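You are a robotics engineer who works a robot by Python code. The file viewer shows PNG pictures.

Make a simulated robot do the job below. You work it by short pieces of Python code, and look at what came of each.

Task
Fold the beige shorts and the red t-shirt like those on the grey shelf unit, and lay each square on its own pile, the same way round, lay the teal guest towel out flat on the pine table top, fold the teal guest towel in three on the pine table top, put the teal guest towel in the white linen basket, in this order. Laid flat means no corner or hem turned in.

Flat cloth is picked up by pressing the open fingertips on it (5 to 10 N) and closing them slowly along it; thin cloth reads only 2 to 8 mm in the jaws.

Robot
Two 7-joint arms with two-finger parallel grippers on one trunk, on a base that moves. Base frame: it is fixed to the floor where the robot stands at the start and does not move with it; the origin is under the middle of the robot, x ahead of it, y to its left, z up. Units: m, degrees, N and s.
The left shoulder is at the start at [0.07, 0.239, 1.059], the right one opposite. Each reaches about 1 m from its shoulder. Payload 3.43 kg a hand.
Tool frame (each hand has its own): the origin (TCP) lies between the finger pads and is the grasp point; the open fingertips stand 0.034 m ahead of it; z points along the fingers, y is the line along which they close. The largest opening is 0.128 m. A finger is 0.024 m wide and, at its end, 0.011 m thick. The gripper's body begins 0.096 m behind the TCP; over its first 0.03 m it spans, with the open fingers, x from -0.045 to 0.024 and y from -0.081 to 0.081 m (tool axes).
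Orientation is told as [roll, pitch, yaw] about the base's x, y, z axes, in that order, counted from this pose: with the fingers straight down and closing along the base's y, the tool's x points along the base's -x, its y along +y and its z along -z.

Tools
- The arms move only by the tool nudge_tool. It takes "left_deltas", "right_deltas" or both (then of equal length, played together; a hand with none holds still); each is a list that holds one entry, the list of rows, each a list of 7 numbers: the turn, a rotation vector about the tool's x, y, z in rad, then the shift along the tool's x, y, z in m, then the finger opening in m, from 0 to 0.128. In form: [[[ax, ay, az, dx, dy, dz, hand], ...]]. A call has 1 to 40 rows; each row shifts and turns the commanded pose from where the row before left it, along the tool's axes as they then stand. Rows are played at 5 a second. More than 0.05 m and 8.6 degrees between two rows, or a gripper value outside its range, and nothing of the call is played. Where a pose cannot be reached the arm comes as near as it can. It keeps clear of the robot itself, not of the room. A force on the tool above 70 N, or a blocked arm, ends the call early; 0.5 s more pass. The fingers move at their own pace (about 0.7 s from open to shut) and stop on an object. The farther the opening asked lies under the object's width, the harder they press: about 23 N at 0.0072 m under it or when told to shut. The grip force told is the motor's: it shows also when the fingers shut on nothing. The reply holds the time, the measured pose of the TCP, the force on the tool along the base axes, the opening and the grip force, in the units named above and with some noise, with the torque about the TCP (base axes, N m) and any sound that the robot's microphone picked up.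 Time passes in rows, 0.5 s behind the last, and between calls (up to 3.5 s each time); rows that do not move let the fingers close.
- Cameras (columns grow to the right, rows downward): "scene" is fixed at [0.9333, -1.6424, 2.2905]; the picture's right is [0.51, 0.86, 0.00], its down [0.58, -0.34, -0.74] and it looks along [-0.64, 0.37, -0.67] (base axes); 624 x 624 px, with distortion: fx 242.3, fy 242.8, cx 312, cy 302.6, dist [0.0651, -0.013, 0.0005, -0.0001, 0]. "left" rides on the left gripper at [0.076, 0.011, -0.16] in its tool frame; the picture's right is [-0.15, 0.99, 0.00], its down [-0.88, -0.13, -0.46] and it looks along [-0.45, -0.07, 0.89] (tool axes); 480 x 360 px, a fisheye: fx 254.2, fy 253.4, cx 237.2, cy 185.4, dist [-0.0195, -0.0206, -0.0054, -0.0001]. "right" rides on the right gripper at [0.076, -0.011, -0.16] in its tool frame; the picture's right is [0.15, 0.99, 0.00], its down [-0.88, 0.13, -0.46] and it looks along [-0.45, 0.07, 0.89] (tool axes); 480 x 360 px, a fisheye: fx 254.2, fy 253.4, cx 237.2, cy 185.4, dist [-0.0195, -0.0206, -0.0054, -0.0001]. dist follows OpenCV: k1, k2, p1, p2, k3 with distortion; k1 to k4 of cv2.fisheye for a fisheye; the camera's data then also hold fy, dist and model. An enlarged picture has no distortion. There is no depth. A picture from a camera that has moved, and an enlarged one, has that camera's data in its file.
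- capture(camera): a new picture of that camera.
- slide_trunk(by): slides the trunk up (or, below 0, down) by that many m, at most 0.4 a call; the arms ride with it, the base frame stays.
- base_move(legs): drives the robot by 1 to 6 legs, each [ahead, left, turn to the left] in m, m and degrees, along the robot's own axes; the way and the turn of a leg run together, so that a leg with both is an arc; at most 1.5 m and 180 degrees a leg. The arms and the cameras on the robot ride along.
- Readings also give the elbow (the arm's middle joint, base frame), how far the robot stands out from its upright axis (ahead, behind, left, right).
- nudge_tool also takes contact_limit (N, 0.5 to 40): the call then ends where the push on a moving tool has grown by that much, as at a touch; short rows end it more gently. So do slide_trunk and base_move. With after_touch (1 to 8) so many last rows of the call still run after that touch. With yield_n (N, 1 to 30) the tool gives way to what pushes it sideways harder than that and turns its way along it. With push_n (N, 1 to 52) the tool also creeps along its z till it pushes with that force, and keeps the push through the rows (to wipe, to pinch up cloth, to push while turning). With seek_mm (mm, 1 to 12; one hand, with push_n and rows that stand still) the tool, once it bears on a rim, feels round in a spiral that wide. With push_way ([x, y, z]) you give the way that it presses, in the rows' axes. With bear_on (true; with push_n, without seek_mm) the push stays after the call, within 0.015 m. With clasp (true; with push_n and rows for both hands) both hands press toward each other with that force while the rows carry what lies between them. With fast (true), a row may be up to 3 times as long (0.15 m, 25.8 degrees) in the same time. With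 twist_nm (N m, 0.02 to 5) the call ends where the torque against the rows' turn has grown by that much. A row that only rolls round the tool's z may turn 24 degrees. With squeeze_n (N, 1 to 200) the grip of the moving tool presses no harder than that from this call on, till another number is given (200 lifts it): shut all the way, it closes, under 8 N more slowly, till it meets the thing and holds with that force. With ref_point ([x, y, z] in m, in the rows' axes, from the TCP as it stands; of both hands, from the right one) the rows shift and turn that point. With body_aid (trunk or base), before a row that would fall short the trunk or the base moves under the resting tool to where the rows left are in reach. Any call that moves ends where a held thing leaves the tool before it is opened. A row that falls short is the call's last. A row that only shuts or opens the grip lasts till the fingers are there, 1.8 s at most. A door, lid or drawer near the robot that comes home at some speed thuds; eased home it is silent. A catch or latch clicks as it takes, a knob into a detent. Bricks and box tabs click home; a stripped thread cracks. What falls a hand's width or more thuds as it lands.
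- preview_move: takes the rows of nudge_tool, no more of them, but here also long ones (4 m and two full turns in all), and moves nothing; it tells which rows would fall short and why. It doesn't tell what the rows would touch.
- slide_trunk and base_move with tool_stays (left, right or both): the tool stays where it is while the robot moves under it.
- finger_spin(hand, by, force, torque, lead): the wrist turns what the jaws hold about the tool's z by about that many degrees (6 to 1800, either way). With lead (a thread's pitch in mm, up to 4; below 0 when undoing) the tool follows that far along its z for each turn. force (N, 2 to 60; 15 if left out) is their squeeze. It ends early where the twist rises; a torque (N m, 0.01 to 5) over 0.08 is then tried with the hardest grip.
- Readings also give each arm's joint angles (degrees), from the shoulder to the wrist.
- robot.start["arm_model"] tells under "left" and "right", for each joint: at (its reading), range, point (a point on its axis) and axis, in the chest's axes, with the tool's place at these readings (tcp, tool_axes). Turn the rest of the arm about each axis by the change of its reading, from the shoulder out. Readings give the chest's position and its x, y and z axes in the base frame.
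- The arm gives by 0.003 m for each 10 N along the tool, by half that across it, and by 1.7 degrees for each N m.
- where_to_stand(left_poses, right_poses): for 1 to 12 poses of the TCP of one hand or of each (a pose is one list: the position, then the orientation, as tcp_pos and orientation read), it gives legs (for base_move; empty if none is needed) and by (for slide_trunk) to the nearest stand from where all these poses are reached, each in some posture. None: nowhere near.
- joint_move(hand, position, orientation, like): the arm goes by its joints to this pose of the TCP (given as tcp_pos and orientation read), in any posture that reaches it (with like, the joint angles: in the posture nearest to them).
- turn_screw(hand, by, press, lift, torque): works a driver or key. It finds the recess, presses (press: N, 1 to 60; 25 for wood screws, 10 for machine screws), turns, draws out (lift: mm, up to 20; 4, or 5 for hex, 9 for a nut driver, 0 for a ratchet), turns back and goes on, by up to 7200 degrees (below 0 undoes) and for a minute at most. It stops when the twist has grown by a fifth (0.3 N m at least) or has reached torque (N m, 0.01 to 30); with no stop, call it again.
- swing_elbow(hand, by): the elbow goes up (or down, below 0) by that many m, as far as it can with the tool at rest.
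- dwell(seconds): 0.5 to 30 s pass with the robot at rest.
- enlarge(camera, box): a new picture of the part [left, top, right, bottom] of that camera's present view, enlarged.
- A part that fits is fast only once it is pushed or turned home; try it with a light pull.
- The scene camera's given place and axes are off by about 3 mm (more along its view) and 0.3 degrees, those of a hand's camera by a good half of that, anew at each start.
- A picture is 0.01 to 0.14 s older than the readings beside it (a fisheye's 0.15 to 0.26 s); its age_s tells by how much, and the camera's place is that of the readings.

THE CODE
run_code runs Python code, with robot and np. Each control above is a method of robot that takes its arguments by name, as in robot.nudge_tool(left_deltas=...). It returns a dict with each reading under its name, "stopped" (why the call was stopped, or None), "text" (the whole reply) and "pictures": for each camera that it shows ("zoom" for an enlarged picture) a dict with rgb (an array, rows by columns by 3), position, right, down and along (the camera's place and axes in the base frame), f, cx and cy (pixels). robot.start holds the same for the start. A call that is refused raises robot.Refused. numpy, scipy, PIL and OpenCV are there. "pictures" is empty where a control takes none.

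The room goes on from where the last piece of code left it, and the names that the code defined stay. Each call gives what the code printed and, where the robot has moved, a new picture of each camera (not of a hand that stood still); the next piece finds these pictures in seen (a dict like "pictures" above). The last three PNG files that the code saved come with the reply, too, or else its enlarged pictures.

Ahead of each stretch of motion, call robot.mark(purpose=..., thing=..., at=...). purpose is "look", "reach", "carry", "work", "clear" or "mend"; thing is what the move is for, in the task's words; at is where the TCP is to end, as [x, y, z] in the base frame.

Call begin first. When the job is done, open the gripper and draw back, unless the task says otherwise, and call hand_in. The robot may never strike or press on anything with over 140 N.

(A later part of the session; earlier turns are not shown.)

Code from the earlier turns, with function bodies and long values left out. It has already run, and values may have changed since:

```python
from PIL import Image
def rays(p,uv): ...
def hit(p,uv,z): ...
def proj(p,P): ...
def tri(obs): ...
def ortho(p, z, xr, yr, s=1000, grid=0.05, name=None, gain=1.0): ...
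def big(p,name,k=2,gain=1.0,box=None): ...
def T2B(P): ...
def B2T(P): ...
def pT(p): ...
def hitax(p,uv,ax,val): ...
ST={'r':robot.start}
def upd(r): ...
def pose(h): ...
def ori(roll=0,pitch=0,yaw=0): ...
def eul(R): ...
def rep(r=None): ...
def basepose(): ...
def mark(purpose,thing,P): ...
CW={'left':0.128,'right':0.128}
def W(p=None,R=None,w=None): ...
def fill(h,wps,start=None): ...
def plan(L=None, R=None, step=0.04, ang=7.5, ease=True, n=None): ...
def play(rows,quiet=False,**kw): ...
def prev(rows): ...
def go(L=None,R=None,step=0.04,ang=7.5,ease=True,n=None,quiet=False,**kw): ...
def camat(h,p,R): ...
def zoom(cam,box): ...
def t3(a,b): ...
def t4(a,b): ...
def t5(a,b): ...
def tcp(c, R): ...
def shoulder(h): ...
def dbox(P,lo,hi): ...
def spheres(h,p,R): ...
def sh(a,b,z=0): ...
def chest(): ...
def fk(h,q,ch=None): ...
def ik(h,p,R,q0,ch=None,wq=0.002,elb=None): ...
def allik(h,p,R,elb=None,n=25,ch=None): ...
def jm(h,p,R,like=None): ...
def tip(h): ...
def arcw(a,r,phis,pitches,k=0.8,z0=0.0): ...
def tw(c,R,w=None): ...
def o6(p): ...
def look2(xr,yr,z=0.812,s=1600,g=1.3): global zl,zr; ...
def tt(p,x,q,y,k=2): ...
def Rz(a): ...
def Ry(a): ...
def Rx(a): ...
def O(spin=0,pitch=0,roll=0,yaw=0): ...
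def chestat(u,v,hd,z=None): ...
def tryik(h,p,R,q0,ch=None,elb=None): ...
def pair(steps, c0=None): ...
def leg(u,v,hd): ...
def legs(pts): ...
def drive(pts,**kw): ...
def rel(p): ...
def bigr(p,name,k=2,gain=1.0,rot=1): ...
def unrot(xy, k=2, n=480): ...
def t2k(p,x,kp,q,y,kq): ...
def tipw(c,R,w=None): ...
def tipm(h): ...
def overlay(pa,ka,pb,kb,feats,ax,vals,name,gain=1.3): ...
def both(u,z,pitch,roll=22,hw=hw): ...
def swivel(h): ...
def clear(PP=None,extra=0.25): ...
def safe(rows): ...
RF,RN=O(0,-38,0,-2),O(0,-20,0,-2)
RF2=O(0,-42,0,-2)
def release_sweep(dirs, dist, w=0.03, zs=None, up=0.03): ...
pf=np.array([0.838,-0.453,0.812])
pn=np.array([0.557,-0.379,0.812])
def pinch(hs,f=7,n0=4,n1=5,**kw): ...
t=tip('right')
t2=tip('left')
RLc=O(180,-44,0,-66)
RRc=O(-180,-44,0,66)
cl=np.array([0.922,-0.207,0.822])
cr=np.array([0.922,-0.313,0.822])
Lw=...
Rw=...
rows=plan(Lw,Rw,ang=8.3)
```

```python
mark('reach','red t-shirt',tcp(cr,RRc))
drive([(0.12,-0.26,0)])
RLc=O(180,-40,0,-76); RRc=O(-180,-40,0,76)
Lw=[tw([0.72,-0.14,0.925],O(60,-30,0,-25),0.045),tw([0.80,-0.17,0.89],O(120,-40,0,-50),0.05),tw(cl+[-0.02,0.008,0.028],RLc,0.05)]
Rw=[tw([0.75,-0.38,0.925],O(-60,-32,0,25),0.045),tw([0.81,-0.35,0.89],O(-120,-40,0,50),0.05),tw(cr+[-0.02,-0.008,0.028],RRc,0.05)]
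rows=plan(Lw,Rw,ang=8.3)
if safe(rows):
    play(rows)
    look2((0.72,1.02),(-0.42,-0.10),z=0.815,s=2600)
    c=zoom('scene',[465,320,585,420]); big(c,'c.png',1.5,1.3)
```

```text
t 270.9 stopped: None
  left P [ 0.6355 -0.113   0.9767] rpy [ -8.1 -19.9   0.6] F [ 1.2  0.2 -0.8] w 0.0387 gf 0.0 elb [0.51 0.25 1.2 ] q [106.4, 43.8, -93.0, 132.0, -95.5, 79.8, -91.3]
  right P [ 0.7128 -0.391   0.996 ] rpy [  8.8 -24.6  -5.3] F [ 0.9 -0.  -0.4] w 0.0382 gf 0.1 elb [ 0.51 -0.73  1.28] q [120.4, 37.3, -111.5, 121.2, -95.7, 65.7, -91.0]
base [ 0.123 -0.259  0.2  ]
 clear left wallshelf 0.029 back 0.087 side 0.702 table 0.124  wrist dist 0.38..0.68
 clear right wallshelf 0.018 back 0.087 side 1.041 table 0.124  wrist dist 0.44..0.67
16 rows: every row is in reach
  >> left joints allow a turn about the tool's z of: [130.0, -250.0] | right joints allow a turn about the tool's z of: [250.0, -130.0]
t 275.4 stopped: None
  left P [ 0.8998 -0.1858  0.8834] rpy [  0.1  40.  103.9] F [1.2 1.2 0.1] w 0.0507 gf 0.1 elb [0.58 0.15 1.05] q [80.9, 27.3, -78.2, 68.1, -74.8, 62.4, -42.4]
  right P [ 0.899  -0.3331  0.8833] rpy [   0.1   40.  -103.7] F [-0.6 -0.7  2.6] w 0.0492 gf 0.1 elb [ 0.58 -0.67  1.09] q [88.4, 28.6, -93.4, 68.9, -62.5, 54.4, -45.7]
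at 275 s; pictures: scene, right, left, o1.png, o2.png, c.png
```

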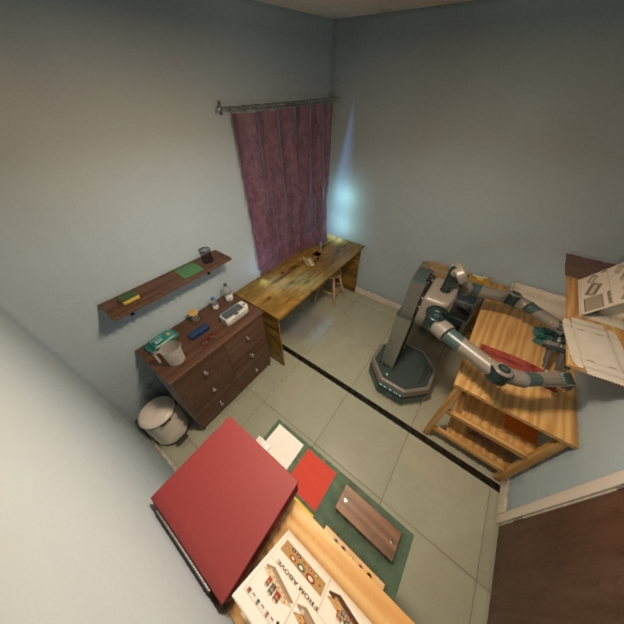

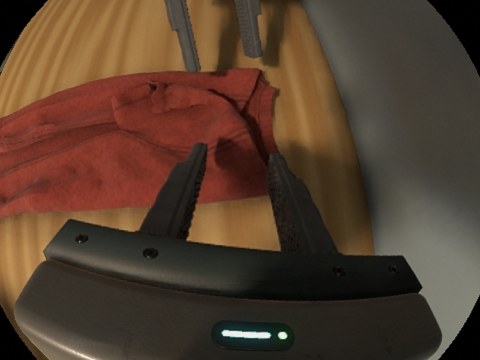

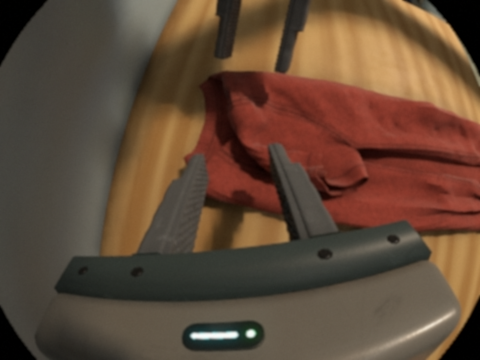

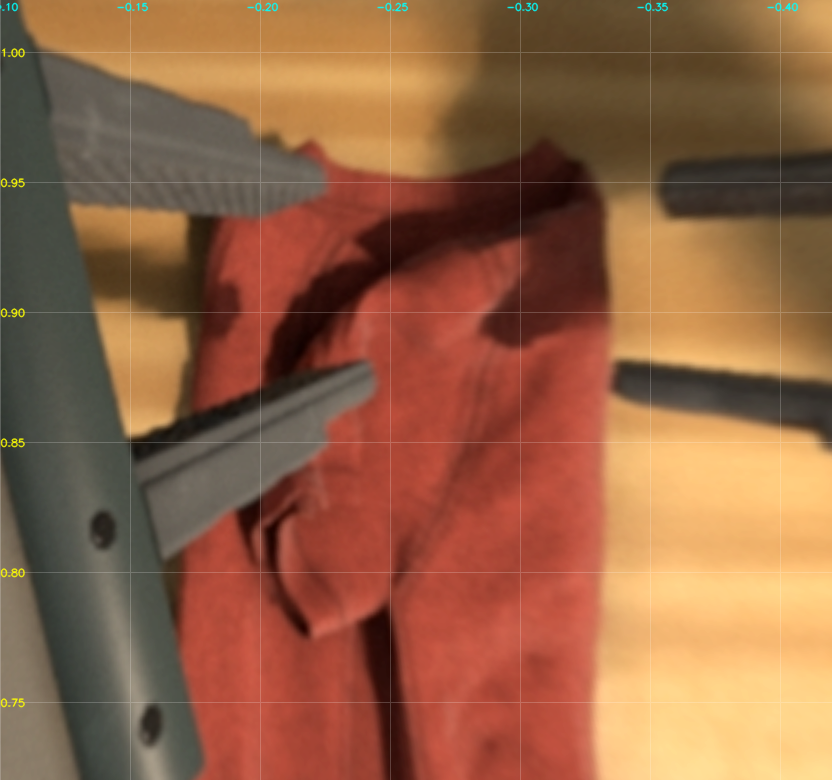

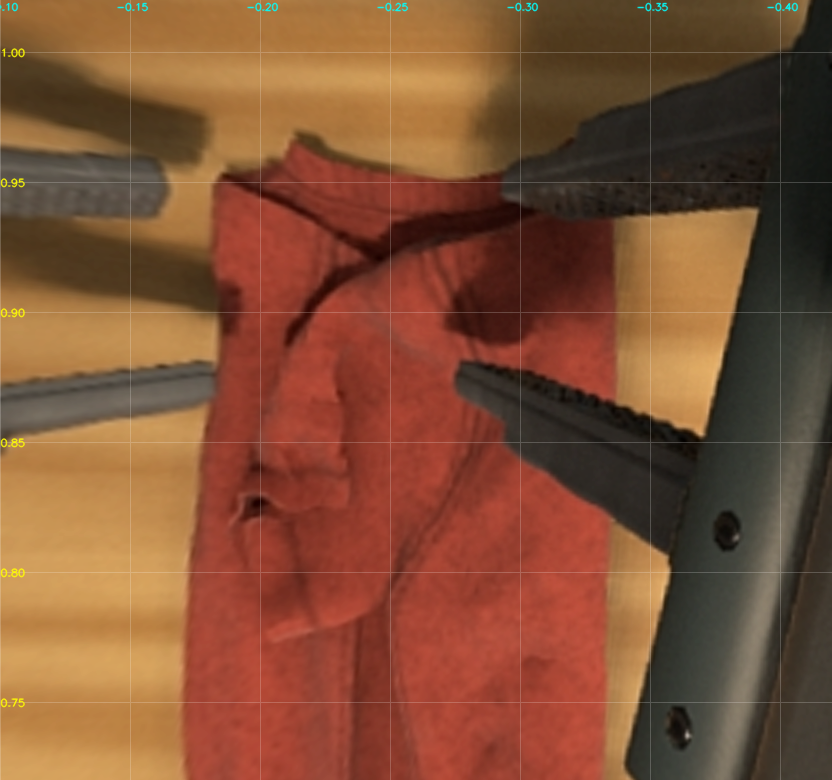

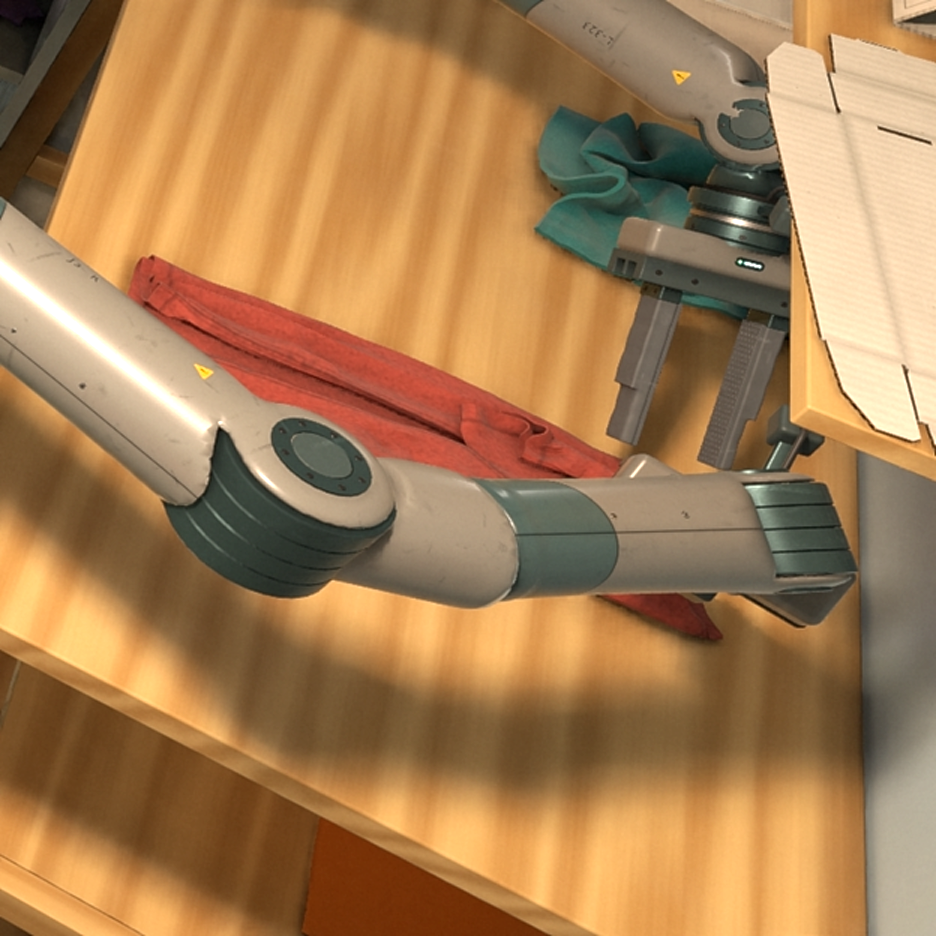

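```python
cl=np.array([0.916,-0.202,0.814]); cr=np.array([0.916,-0.316,0.814])
go([tw(cl+[-0.003,0,0.015],RLc),tw(cl,RLc)],[tw(cr+[-0.003,0,0.015],RRc),tw(cr,RRc)],step=0.02,quiet=True)
mark('work','red t-shirt',[0.59,-0.32,0.86])
pinch(['left','right'],f=8,n0=5,n1=5); print(tip('left'),tip('right'))
a=zoom('right',[130,30,340,240]); big(a,'a.png',2.0,1.5)
b=zoom('left',[130,30,340,240]); big(b,'b.png',2.0,1.5)
```

```text
>> left joints allow a turn about the tool's z of: [120.0, -250.0] | right joints allow a turn about the tool's z of: [250.0, -120.0]
  >> left joints allow a turn about the tool's z of: [120.0, -260.0] | right joints allow a turn about the tool's z of: [250.0, -120.0]
t 285.5 stopped: None
  left P [ 0.9132 -0.19    0.8377] rpy [  0.   40.2 104. ] F [1.9 1.7 7.9] w 0.0074 gf 6.8 elb [0.58 0.13 1.03] q [77.4, 24.5, -78.0, 62.0, -74.9, 60.6, -47.5]
  right P [ 0.9133 -0.3282  0.8377] rpy [  -0.2   40.1 -104.4] F [-0.7 -0.   7.9] w 0.007 gf 3.5 elb [ 0.59 -0.65  1.06] q [84.1, 25.7, -92.6, 62.7, -62.6, 53.3, -50.0]
[ 0.9162 -0.2024  0.804 ] [ 0.9163 -0.3159  0.804 ]
at 286 s; pictures: scene, right, left, a.png, b.png
```

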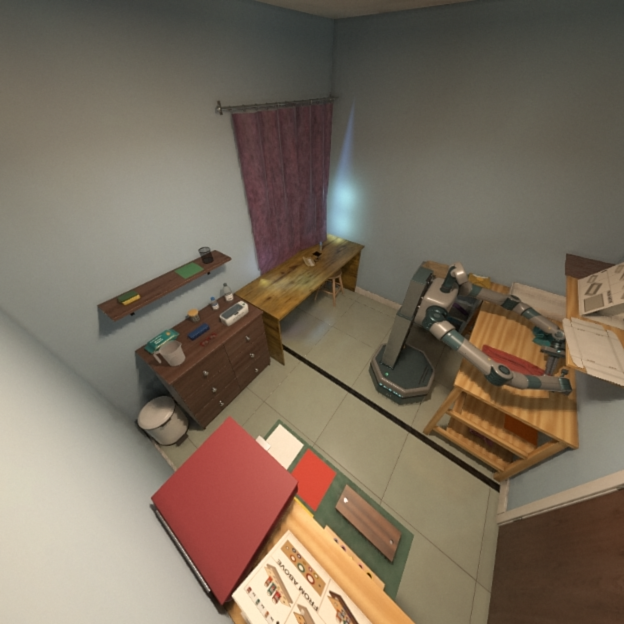

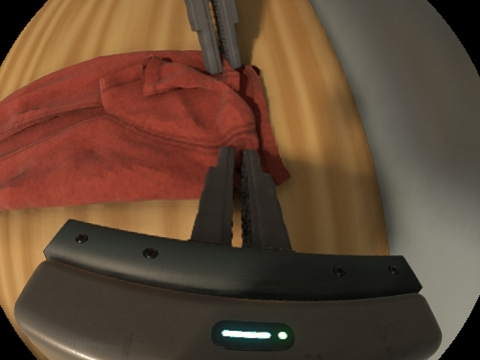

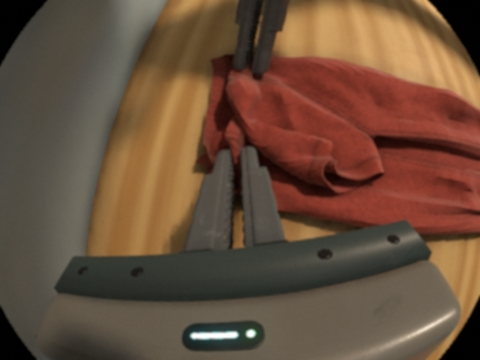

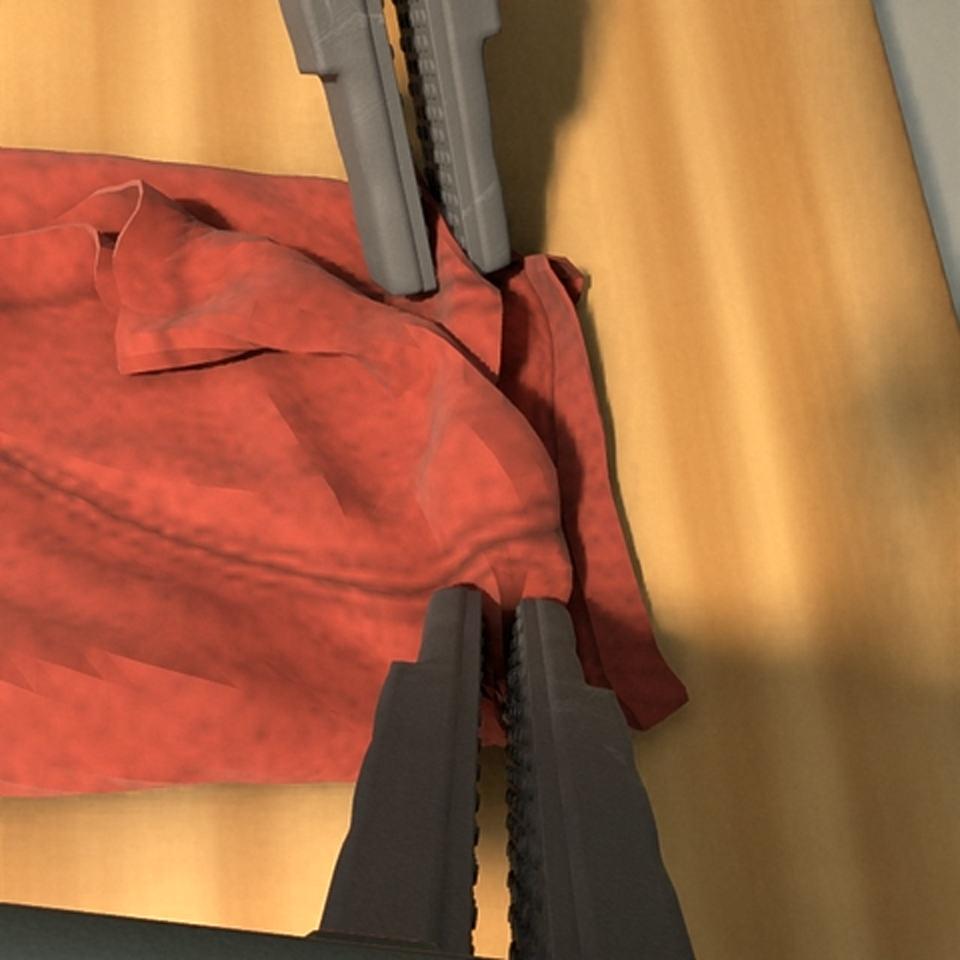

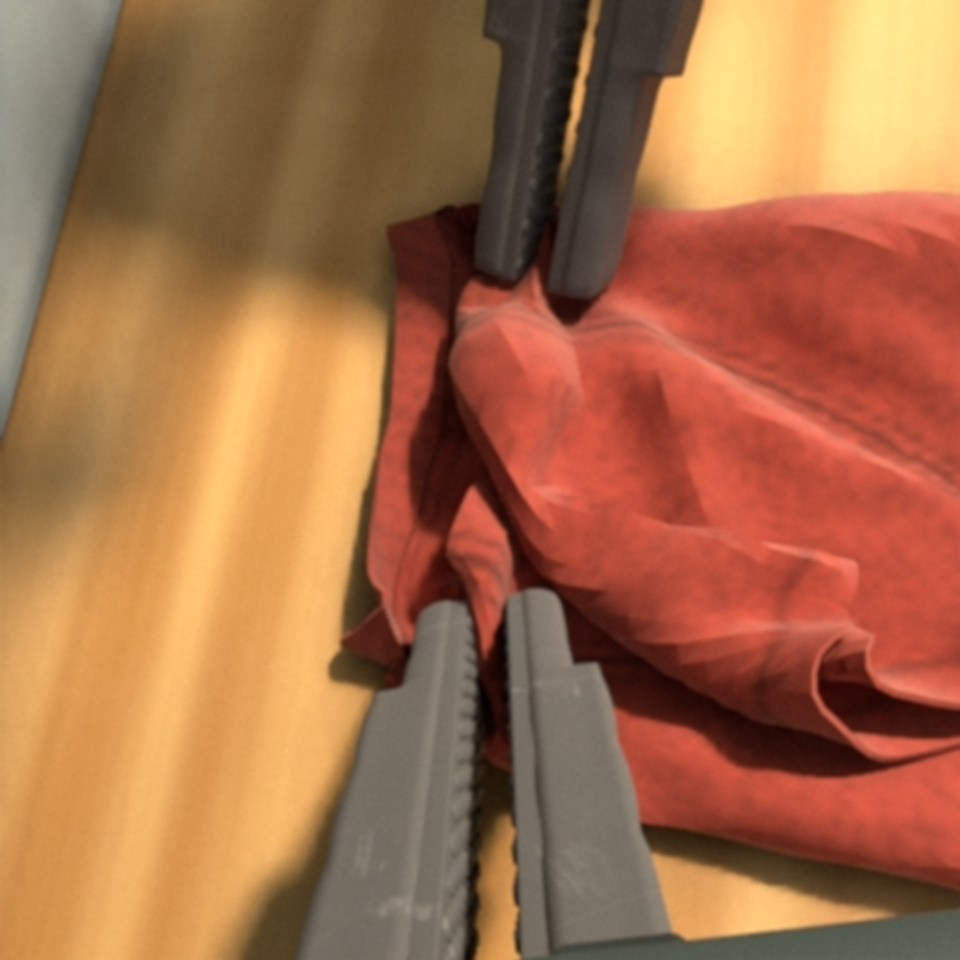

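```python
c2=zoom('scene',[465,320,585,420])
i1=ortho(c,0.808,(0.48,0.80),(-0.38,-0.10),s=2000); i2=ortho(c2,0.808,(0.48,0.80),(-0.38,-0.10),s=2000)
Image.fromarray(np.hstack([i1,i2])).save('o1.png')
```

```text
at 286 s; pictures: o1.png
```

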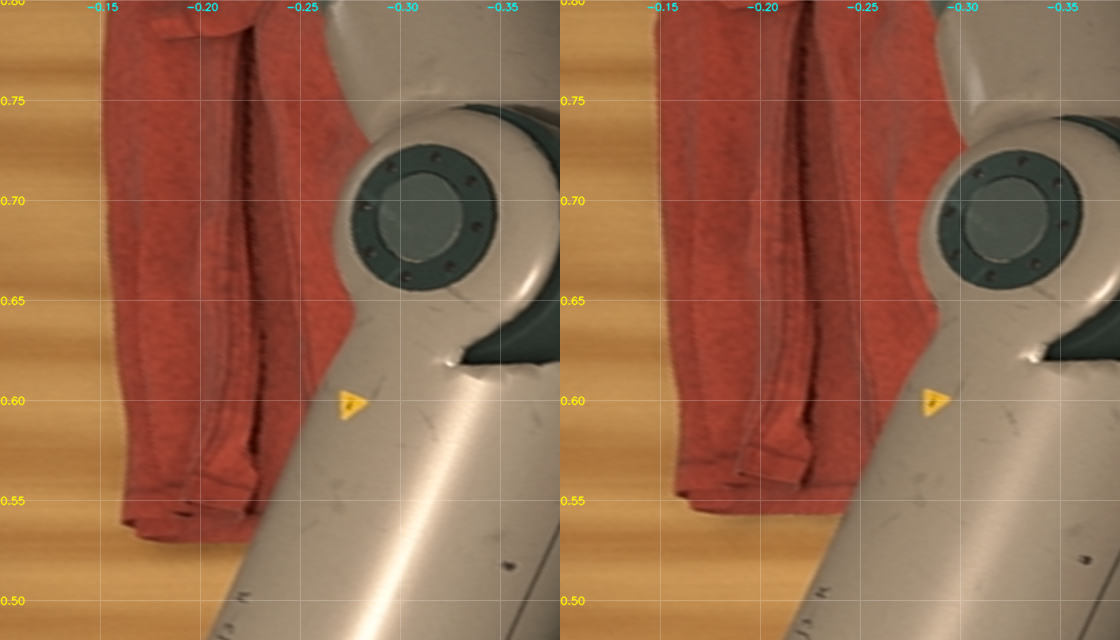

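```python
def two(u,z,pt,dv=0): return tw([u,-0.202+dv,z],Ry(pt)@RLc),tw([u,-0.316+dv,z],Ry(pt)@RRc)
ws=[two(0.885,0.835,-8),two(0.83,0.882,-18),two(0.765,0.925,-22,0.001),two(0.69,0.885,-20,0.003),two(0.622,0.832,-18,0.004)]
rows=plan([w[0] for w in ws],[w[1] for w in ws],step=0.022)
if safe(rows):
    play(rows)
    look2((0.50,0.85),(-0.42,-0.10),z=0.82,s=2400)
    c=zoom('scene',[465,320,565,400]); big(c,'c.png',1.5,1.3)
```

```text
clear left wallshelf 0.050 back 0.073 side 0.701 table 0.077  wrist dist 0.34..0.69
 clear right wallshelf 0.050 back 0.073 side 1.063 table 0.077  wrist dist 0.34..0.69
18 rows: every row is in reach
  >> left joints allow a turn about the tool's z of: [230.0, -210.0] | right joints allow a turn about the tool's z of: [210.0, -230.0]
t 290.4 stopped: None
  left P [ 0.6085 -0.1865  0.8588] rpy [-23.9  41.8  88.5] F [2.9 0.4 0.3] w 0.0069 gf 5.9 elb [0.46 0.29 1.01] q [69.4, 51.0, -83.1, 139.3, -131.7, 53.3, 12.4]
  right P [ 0.6082 -0.3254  0.8612] rpy [ 23.9  41.9 -88.1] F [0.7 0.4 2.5] w 0.0034 gf 23.1 elb [ 0.49 -0.81  1.07] q [83.7, 50.3, -100.3, 139.5, -137.3, 46.1, 23.2]
at 292 s; pictures: scene, right, left, o1.png, o2.png, c.png
```

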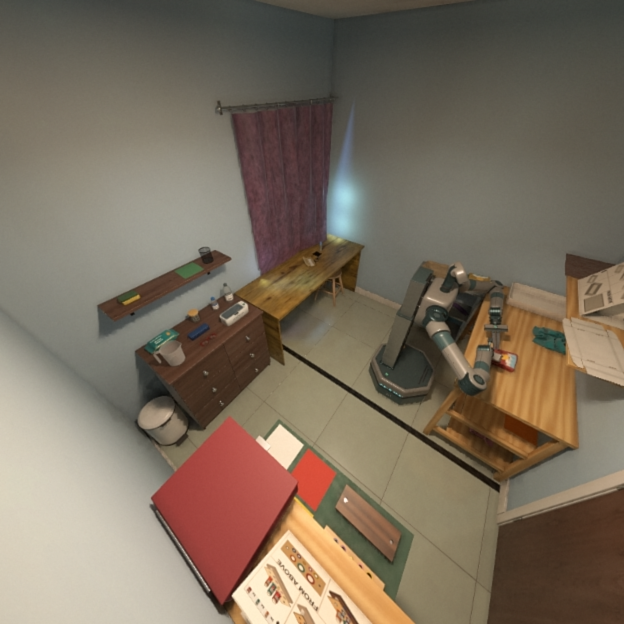

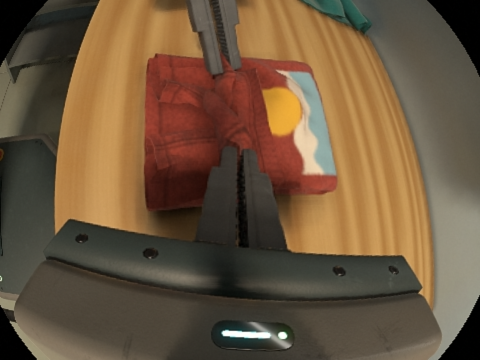

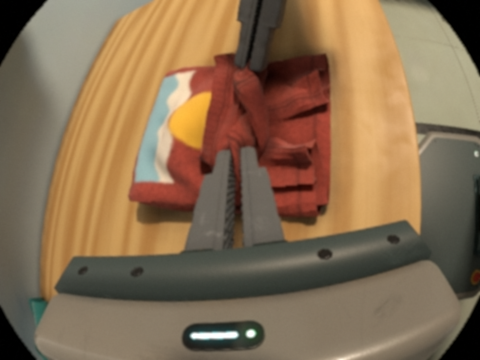

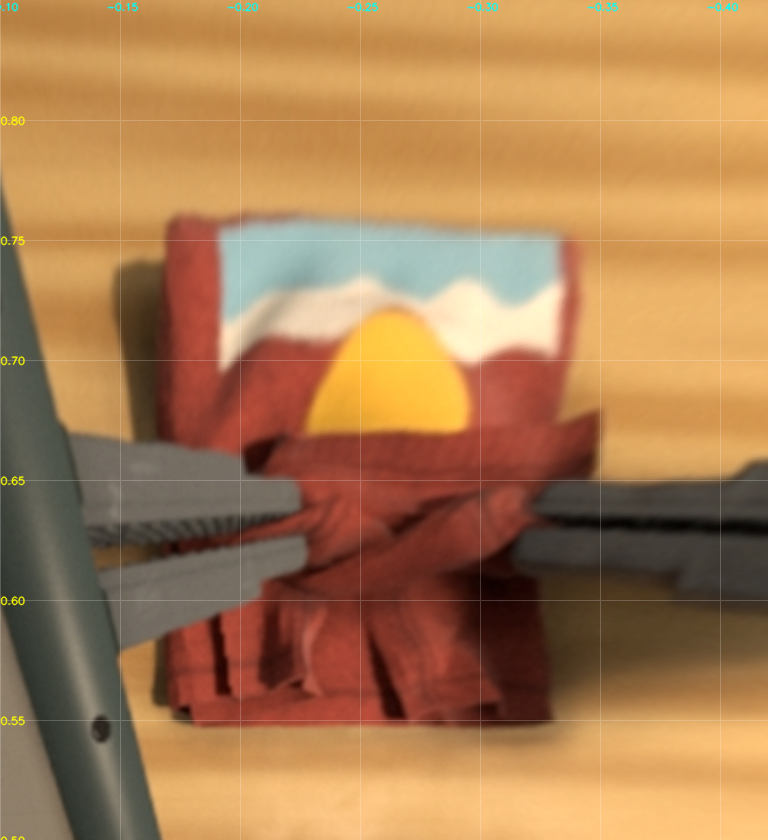

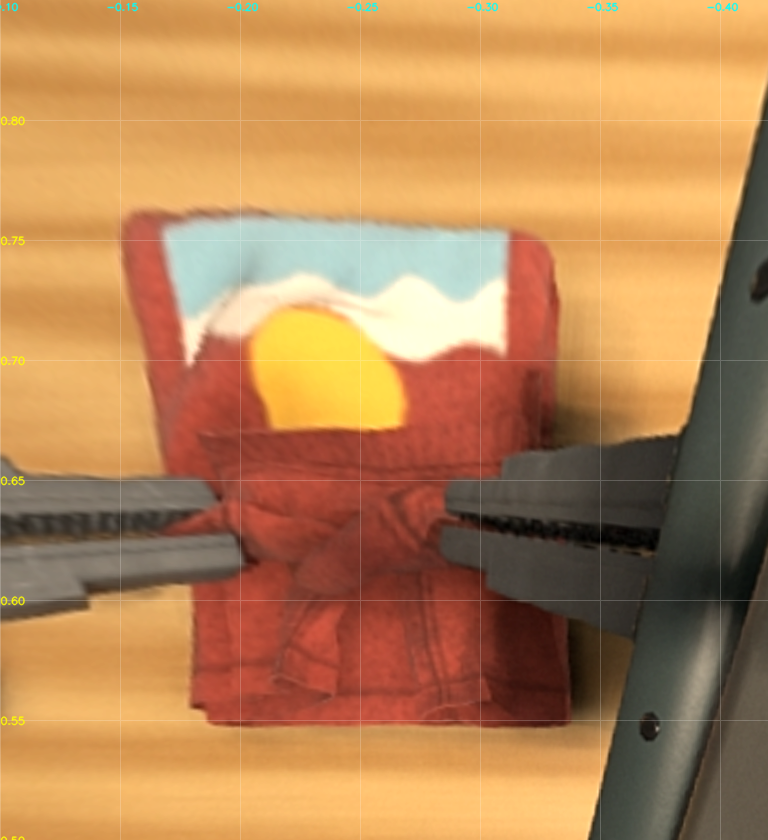

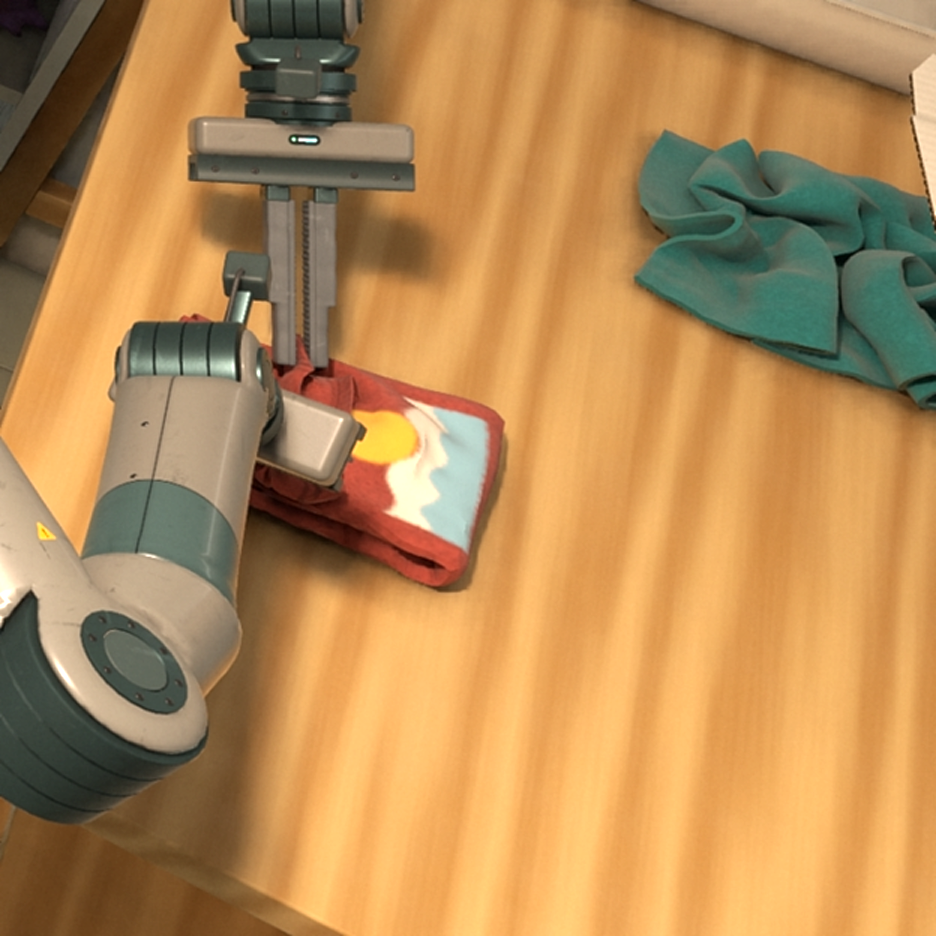

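```python
tl,tr=tip('left'),tip('right')
Lw=[tw(tl+[-0.012,0,0.002],Ry(-12)@RLc,0.035),tw(tl+[-0.035,0.004,0.006],Ry(-3)@RLc,0.04),tw(tl+[-0.04,0.02,0.05],Ry(3)@RLc,0.04),tw([0.63,-0.17,0.93],O(180,-30,0,-80),0.03)]
Rw=[tw(tr+[-0.012,0,0.002],Ry(-12)@RRc,0.035),tw(tr+[-0.035,-0.004,0.006],Ry(-3)@RRc,0.04),tw(tr+[-0.04,-0.02,0.05],Ry(3)@RRc,0.04),tw([0.63,-0.34,0.93],O(-180,-30,0,80),0.03)]
rows=plan(Lw,Rw,step=0.018)
for h in rows: rows[h]=[[0,0,0,0,0,0,0.02]]+[x[:6]+[max(x[6],0.028)] for x in rows[h]]
if safe(rows):
    mark('clear','red t-shirt',Rw[-1][0])
    play(rows)
    look2((0.50,0.85),(-0.42,-0.10),z=0.83,s=2400)
    c=zoom('scene',[475,335,535,390]); big(c,'c.png',1.5,1.3)
```

```text
clear left wallshelf 0.094 back 0.348 side 0.682 table 0.073  wrist dist 0.34..0.43
 clear right wallshelf 0.094 back 0.348 side 1.057 table 0.075  wrist dist 0.34..0.42
11 rows: every row is in reach
  >> left joints allow a turn about the tool's z of: [170.0, -180.0] | right joints allow a turn about the tool's z of: [210.0, -170.0]
t 299.5 stopped: None
  left P [ 0.6287 -0.1635  0.9654] rpy [  0.2  30.1 100. ] F [ 1.2  0.9 -0.1] w 0.0311 gf 0.1 elb [0.5  0.27 1.12] q [91.3, 46.8, -80.3, 124.2, -82.0, 68.2, -2.5]
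  right P [ 0.6285 -0.3462  0.9652] rpy [  0.   30.2 -99.9] F [-0.5 -0.2  1.8] w 0.0304 gf 0.1 elb [ 0.5  -0.78  1.19] q [106.5, 46.1, -99.8, 124.6, -77.8, 55.2, -3.5]
at 300 s; pictures: scene, right, left, o1.png, o2.png, c.png
```

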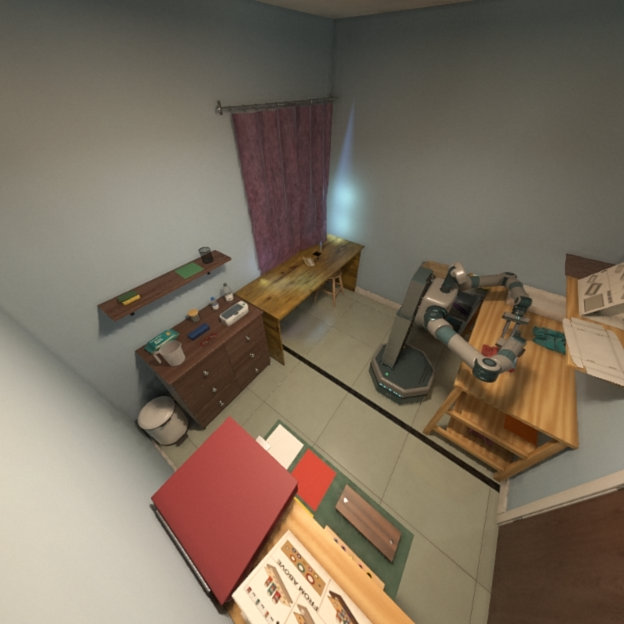

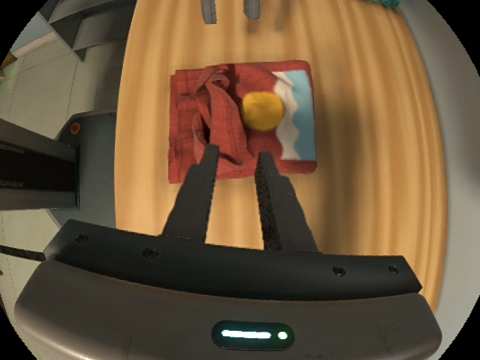

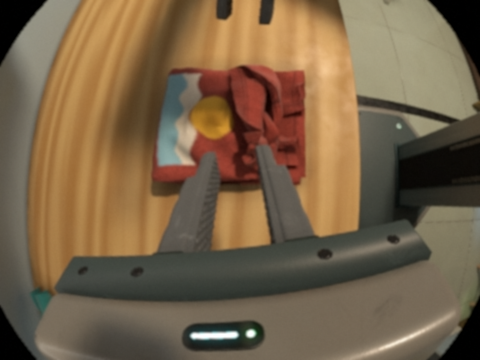

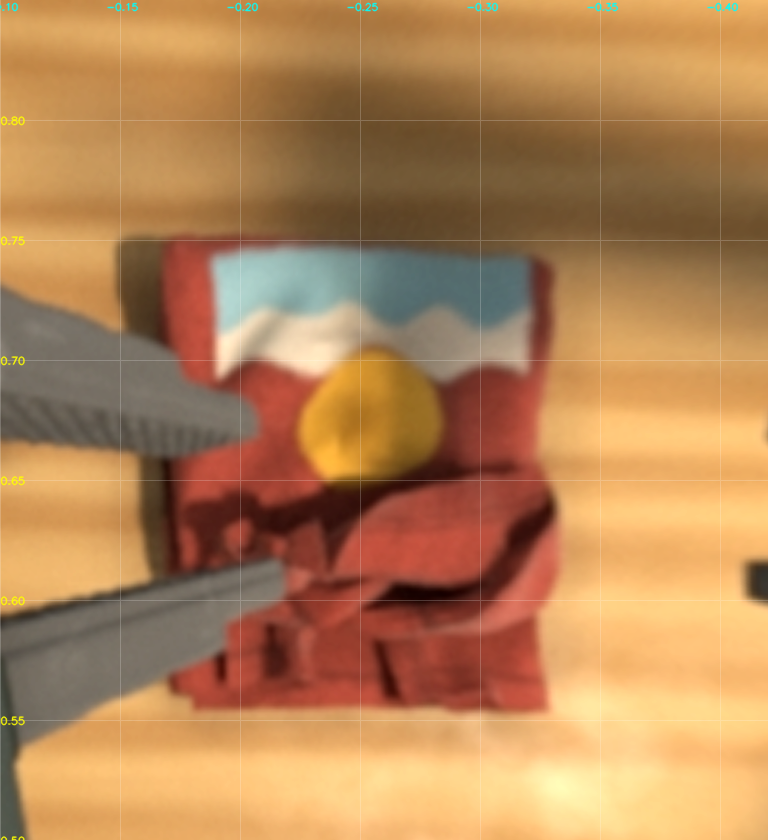

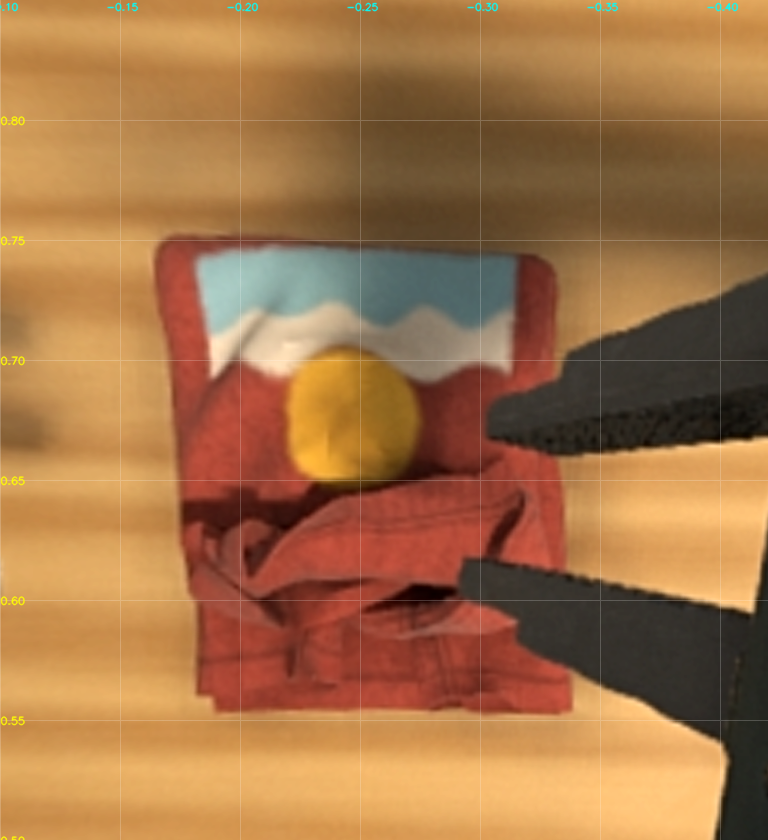

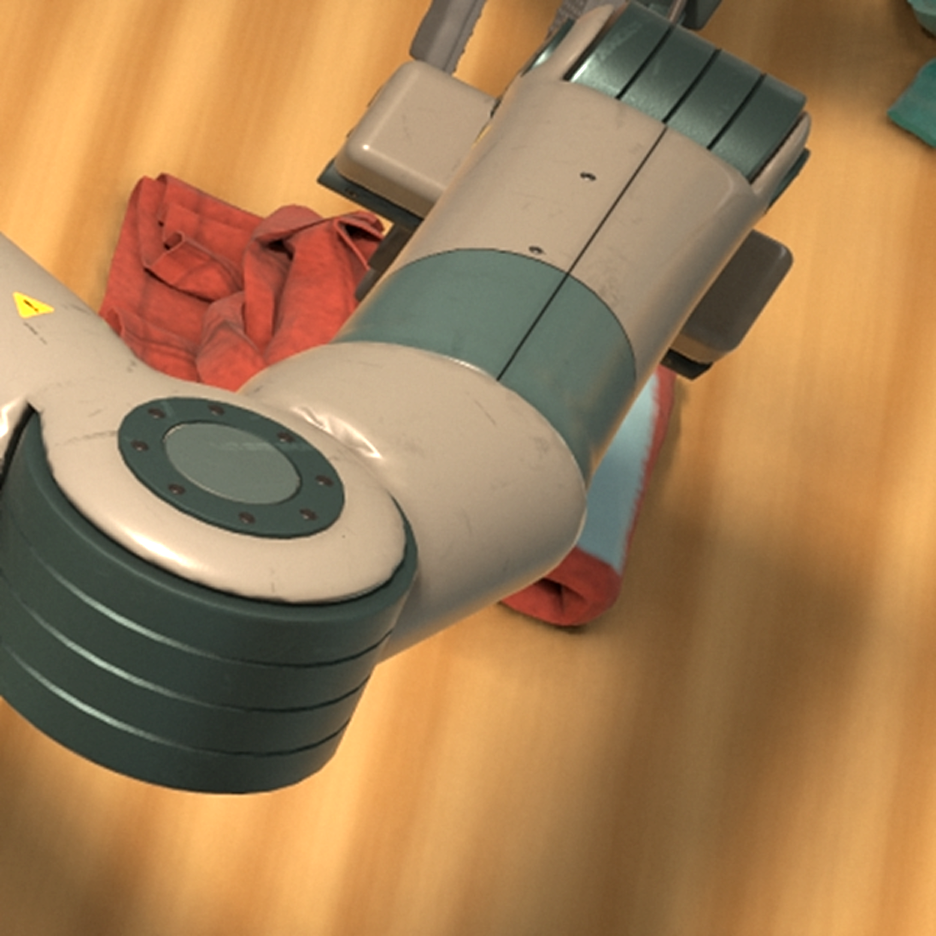

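```python
RLk=Ry(8)@O(180,-30,0,-90); RRk=Ry(8)@O(-180,-30,0,90)
path=[(0.672,0.875),(0.680,0.836),(0.655,0.830),(0.61,0.828),(0.565,0.826),(0.535,0.826),(0.52,0.86)]
Lw=[tw([u-0.008,-0.205,z],RLk,0.0) for u,z in path]+[tw([0.56,-0.175,0.93],O(180,-28,0,-88),0.06)]
Rw=[tw([u+0.004,-0.305,z],RRk,0.0) for u,z in path]+[tw([0.56,-0.335,0.93],O(-180,-28,0,88),0.06)]
rows=plan(Lw,Rw,step=0.018)
if safe(rows):
    mark('work','red t-shirt',Rw[5][0])
    play(rows)
    look2((0.48,0.83),(-0.42,-0.10),z=0.83,s=2400)
    c=zoom('scene',[475,335,535,390]); big(c,'c.png',1.5,1.3)
```

```text
clear left wallshelf 0.035 back 0.276 side 0.709 table 0.106  wrist dist 0.36..0.52
 clear right wallshelf 0.026 back 0.264 side 1.024 table 0.106  wrist dist 0.36..0.53
23 rows: every row is in reach
  >> left joints allow a turn about the tool's z of: [170.0, -180.0] | right joints allow a turn about the tool's z of: [210.0, -170.0]
t 304.6 stopped: None
  left P [ 0.5598 -0.1691  0.9659] rpy [ 0.2 27.8 92. ] F [0.7 1.  0.6] w 0.0602 gf 0.1 elb [0.5  0.27 1.12] q [91.8, 46.7, -79.0, 133.1, -80.1, 70.3, -1.2]
  right P [ 0.5606 -0.3401  0.9657] rpy [  0.1  27.8 -92. ] F [-1.3 -0.8  1.7] w 0.0596 gf 0.0 elb [ 0.5  -0.78  1.2 ] q [108.2, 45.9, -99.3, 133.3, -77.3, 56.5, -2.3]
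at 305 s; pictures: scene, right, left, o1.png, o2.png, c.png
```

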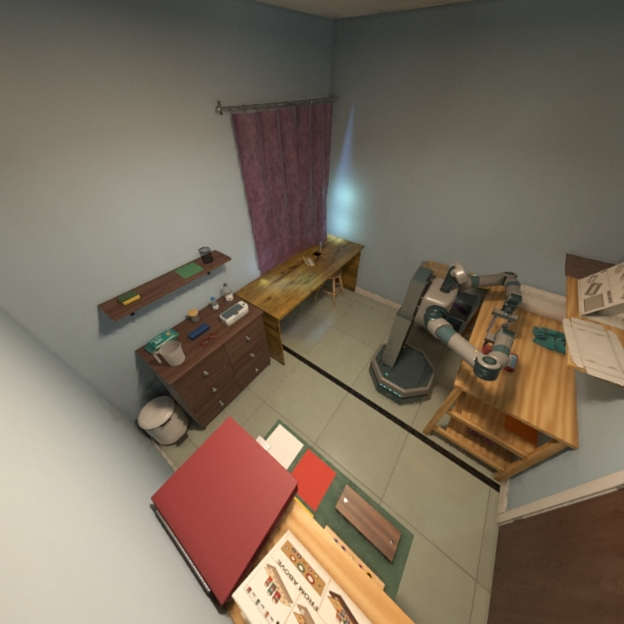

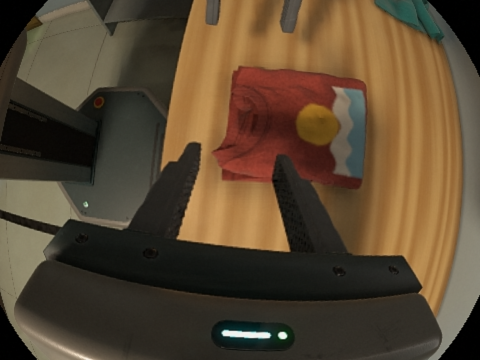

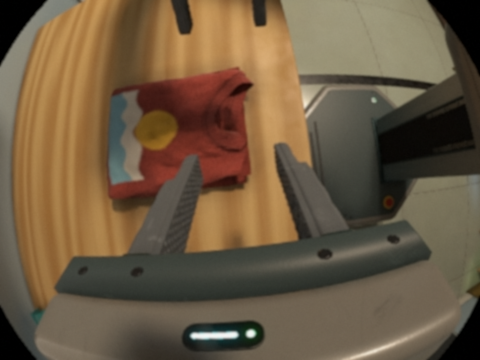

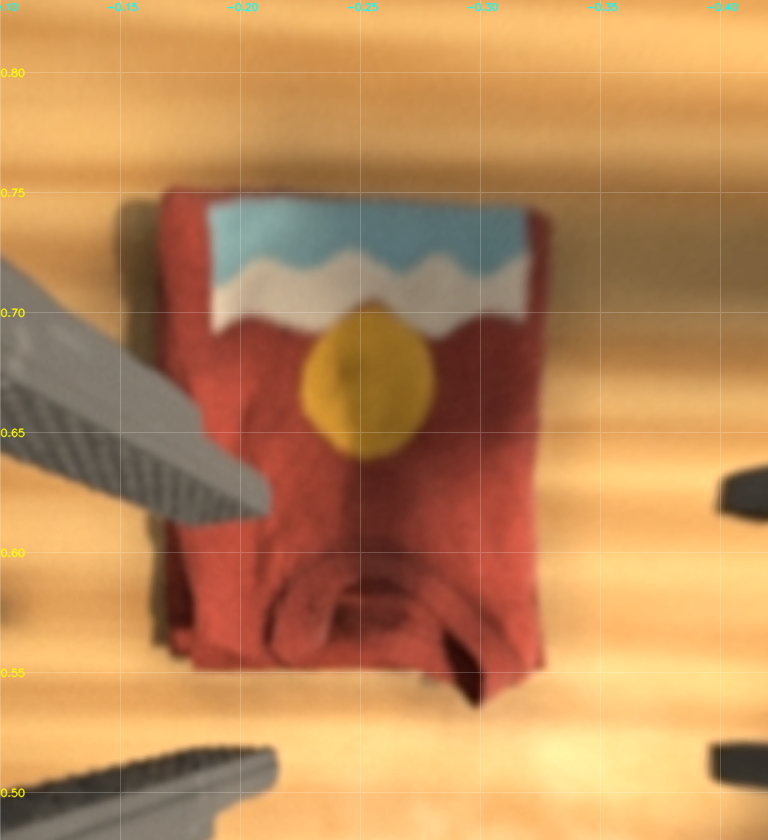

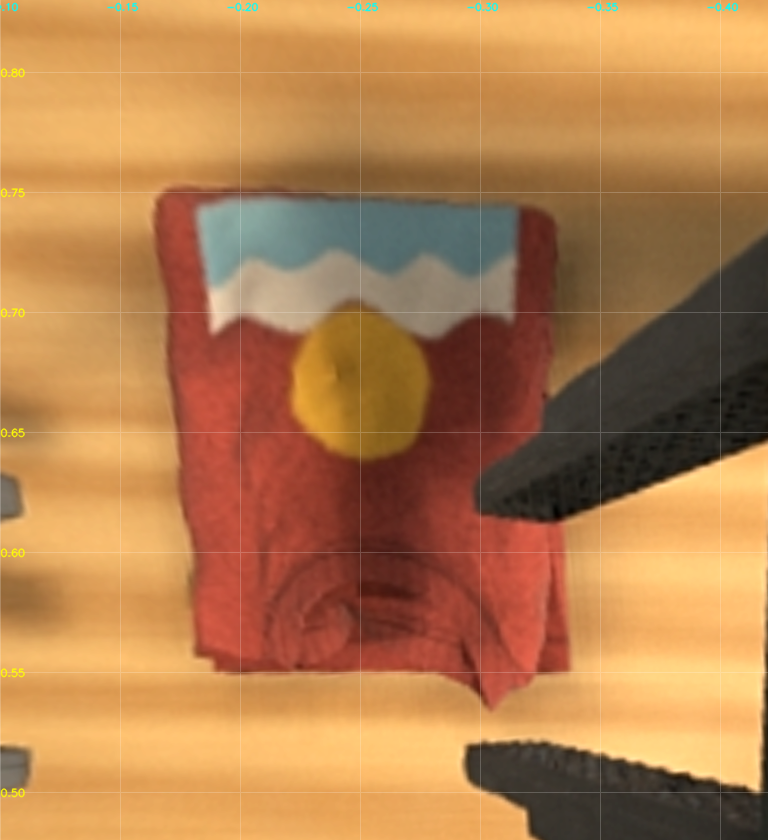

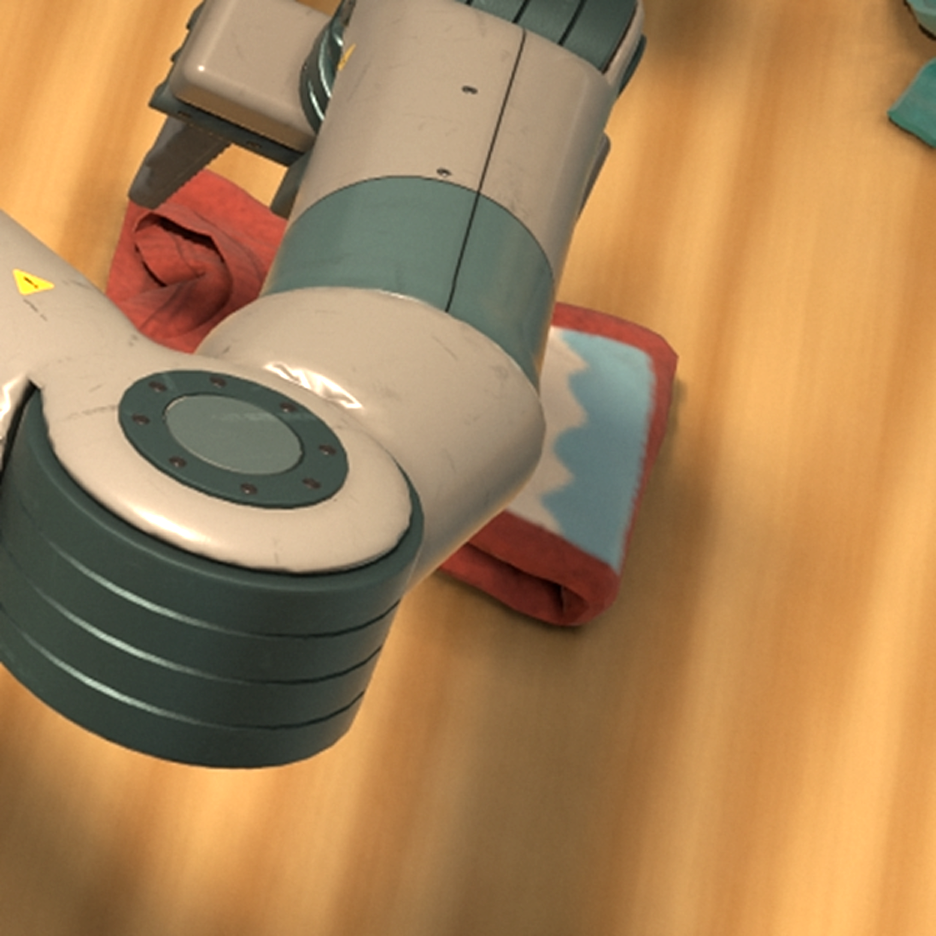

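```python
RLk=O(180,-22,0,-90); RRk=O(-180,-22,0,90)
Lw=[tw([0.585,-0.235,0.875],RLk,0.0),tw([0.588,-0.252,0.835],RLk),tw([0.578,-0.245,0.828],RLk),tw([0.553,-0.215,0.827],RLk),tw([0.525,-0.195,0.827],RLk),tw([0.53,-0.185,0.865],RLk,0.02),tw([0.59,-0.188,0.875],RLk,0.066)]
rows=plan(Lw,None,step=0.018)
if safe(rows):
    mark('mend','red t-shirt',Lw[4][0])
    play(rows)
    look2((0.48,0.83),(-0.42,-0.10),z=0.825,s=2400)
```

```text
clear left wallshelf 0.120 back 0.375 side 0.721 table 0.125  wrist dist 0.35..0.42
19 rows: every row is in reach
  >> left joints allow a turn about the tool's z of: [160.0, -170.0]
t 308.9 stopped: None
  left P [ 0.5902 -0.1866  0.9111] rpy [-0.1 22.1 89.7] F [0.9 0.6 0.3] w 0.066 gf 0.1 elb [0.53 0.24 1.11] q [89.7, 40.6, -85.5, 127.2, -86.4, 71.4, -4.1]
  right P [ 0.5605 -0.3402  0.9654] rpy [  0.1  27.8 -92. ] F [-0.9 -0.4  1.8] w 0.0596 gf 0.0 elb [ 0.5  -0.78  1.2 ] q [108.1, 45.9, -99.4, 133.4, -77.6, 56.4, -2.1]
at 309 s; pictures: scene, left, o1.png, o2.png
```

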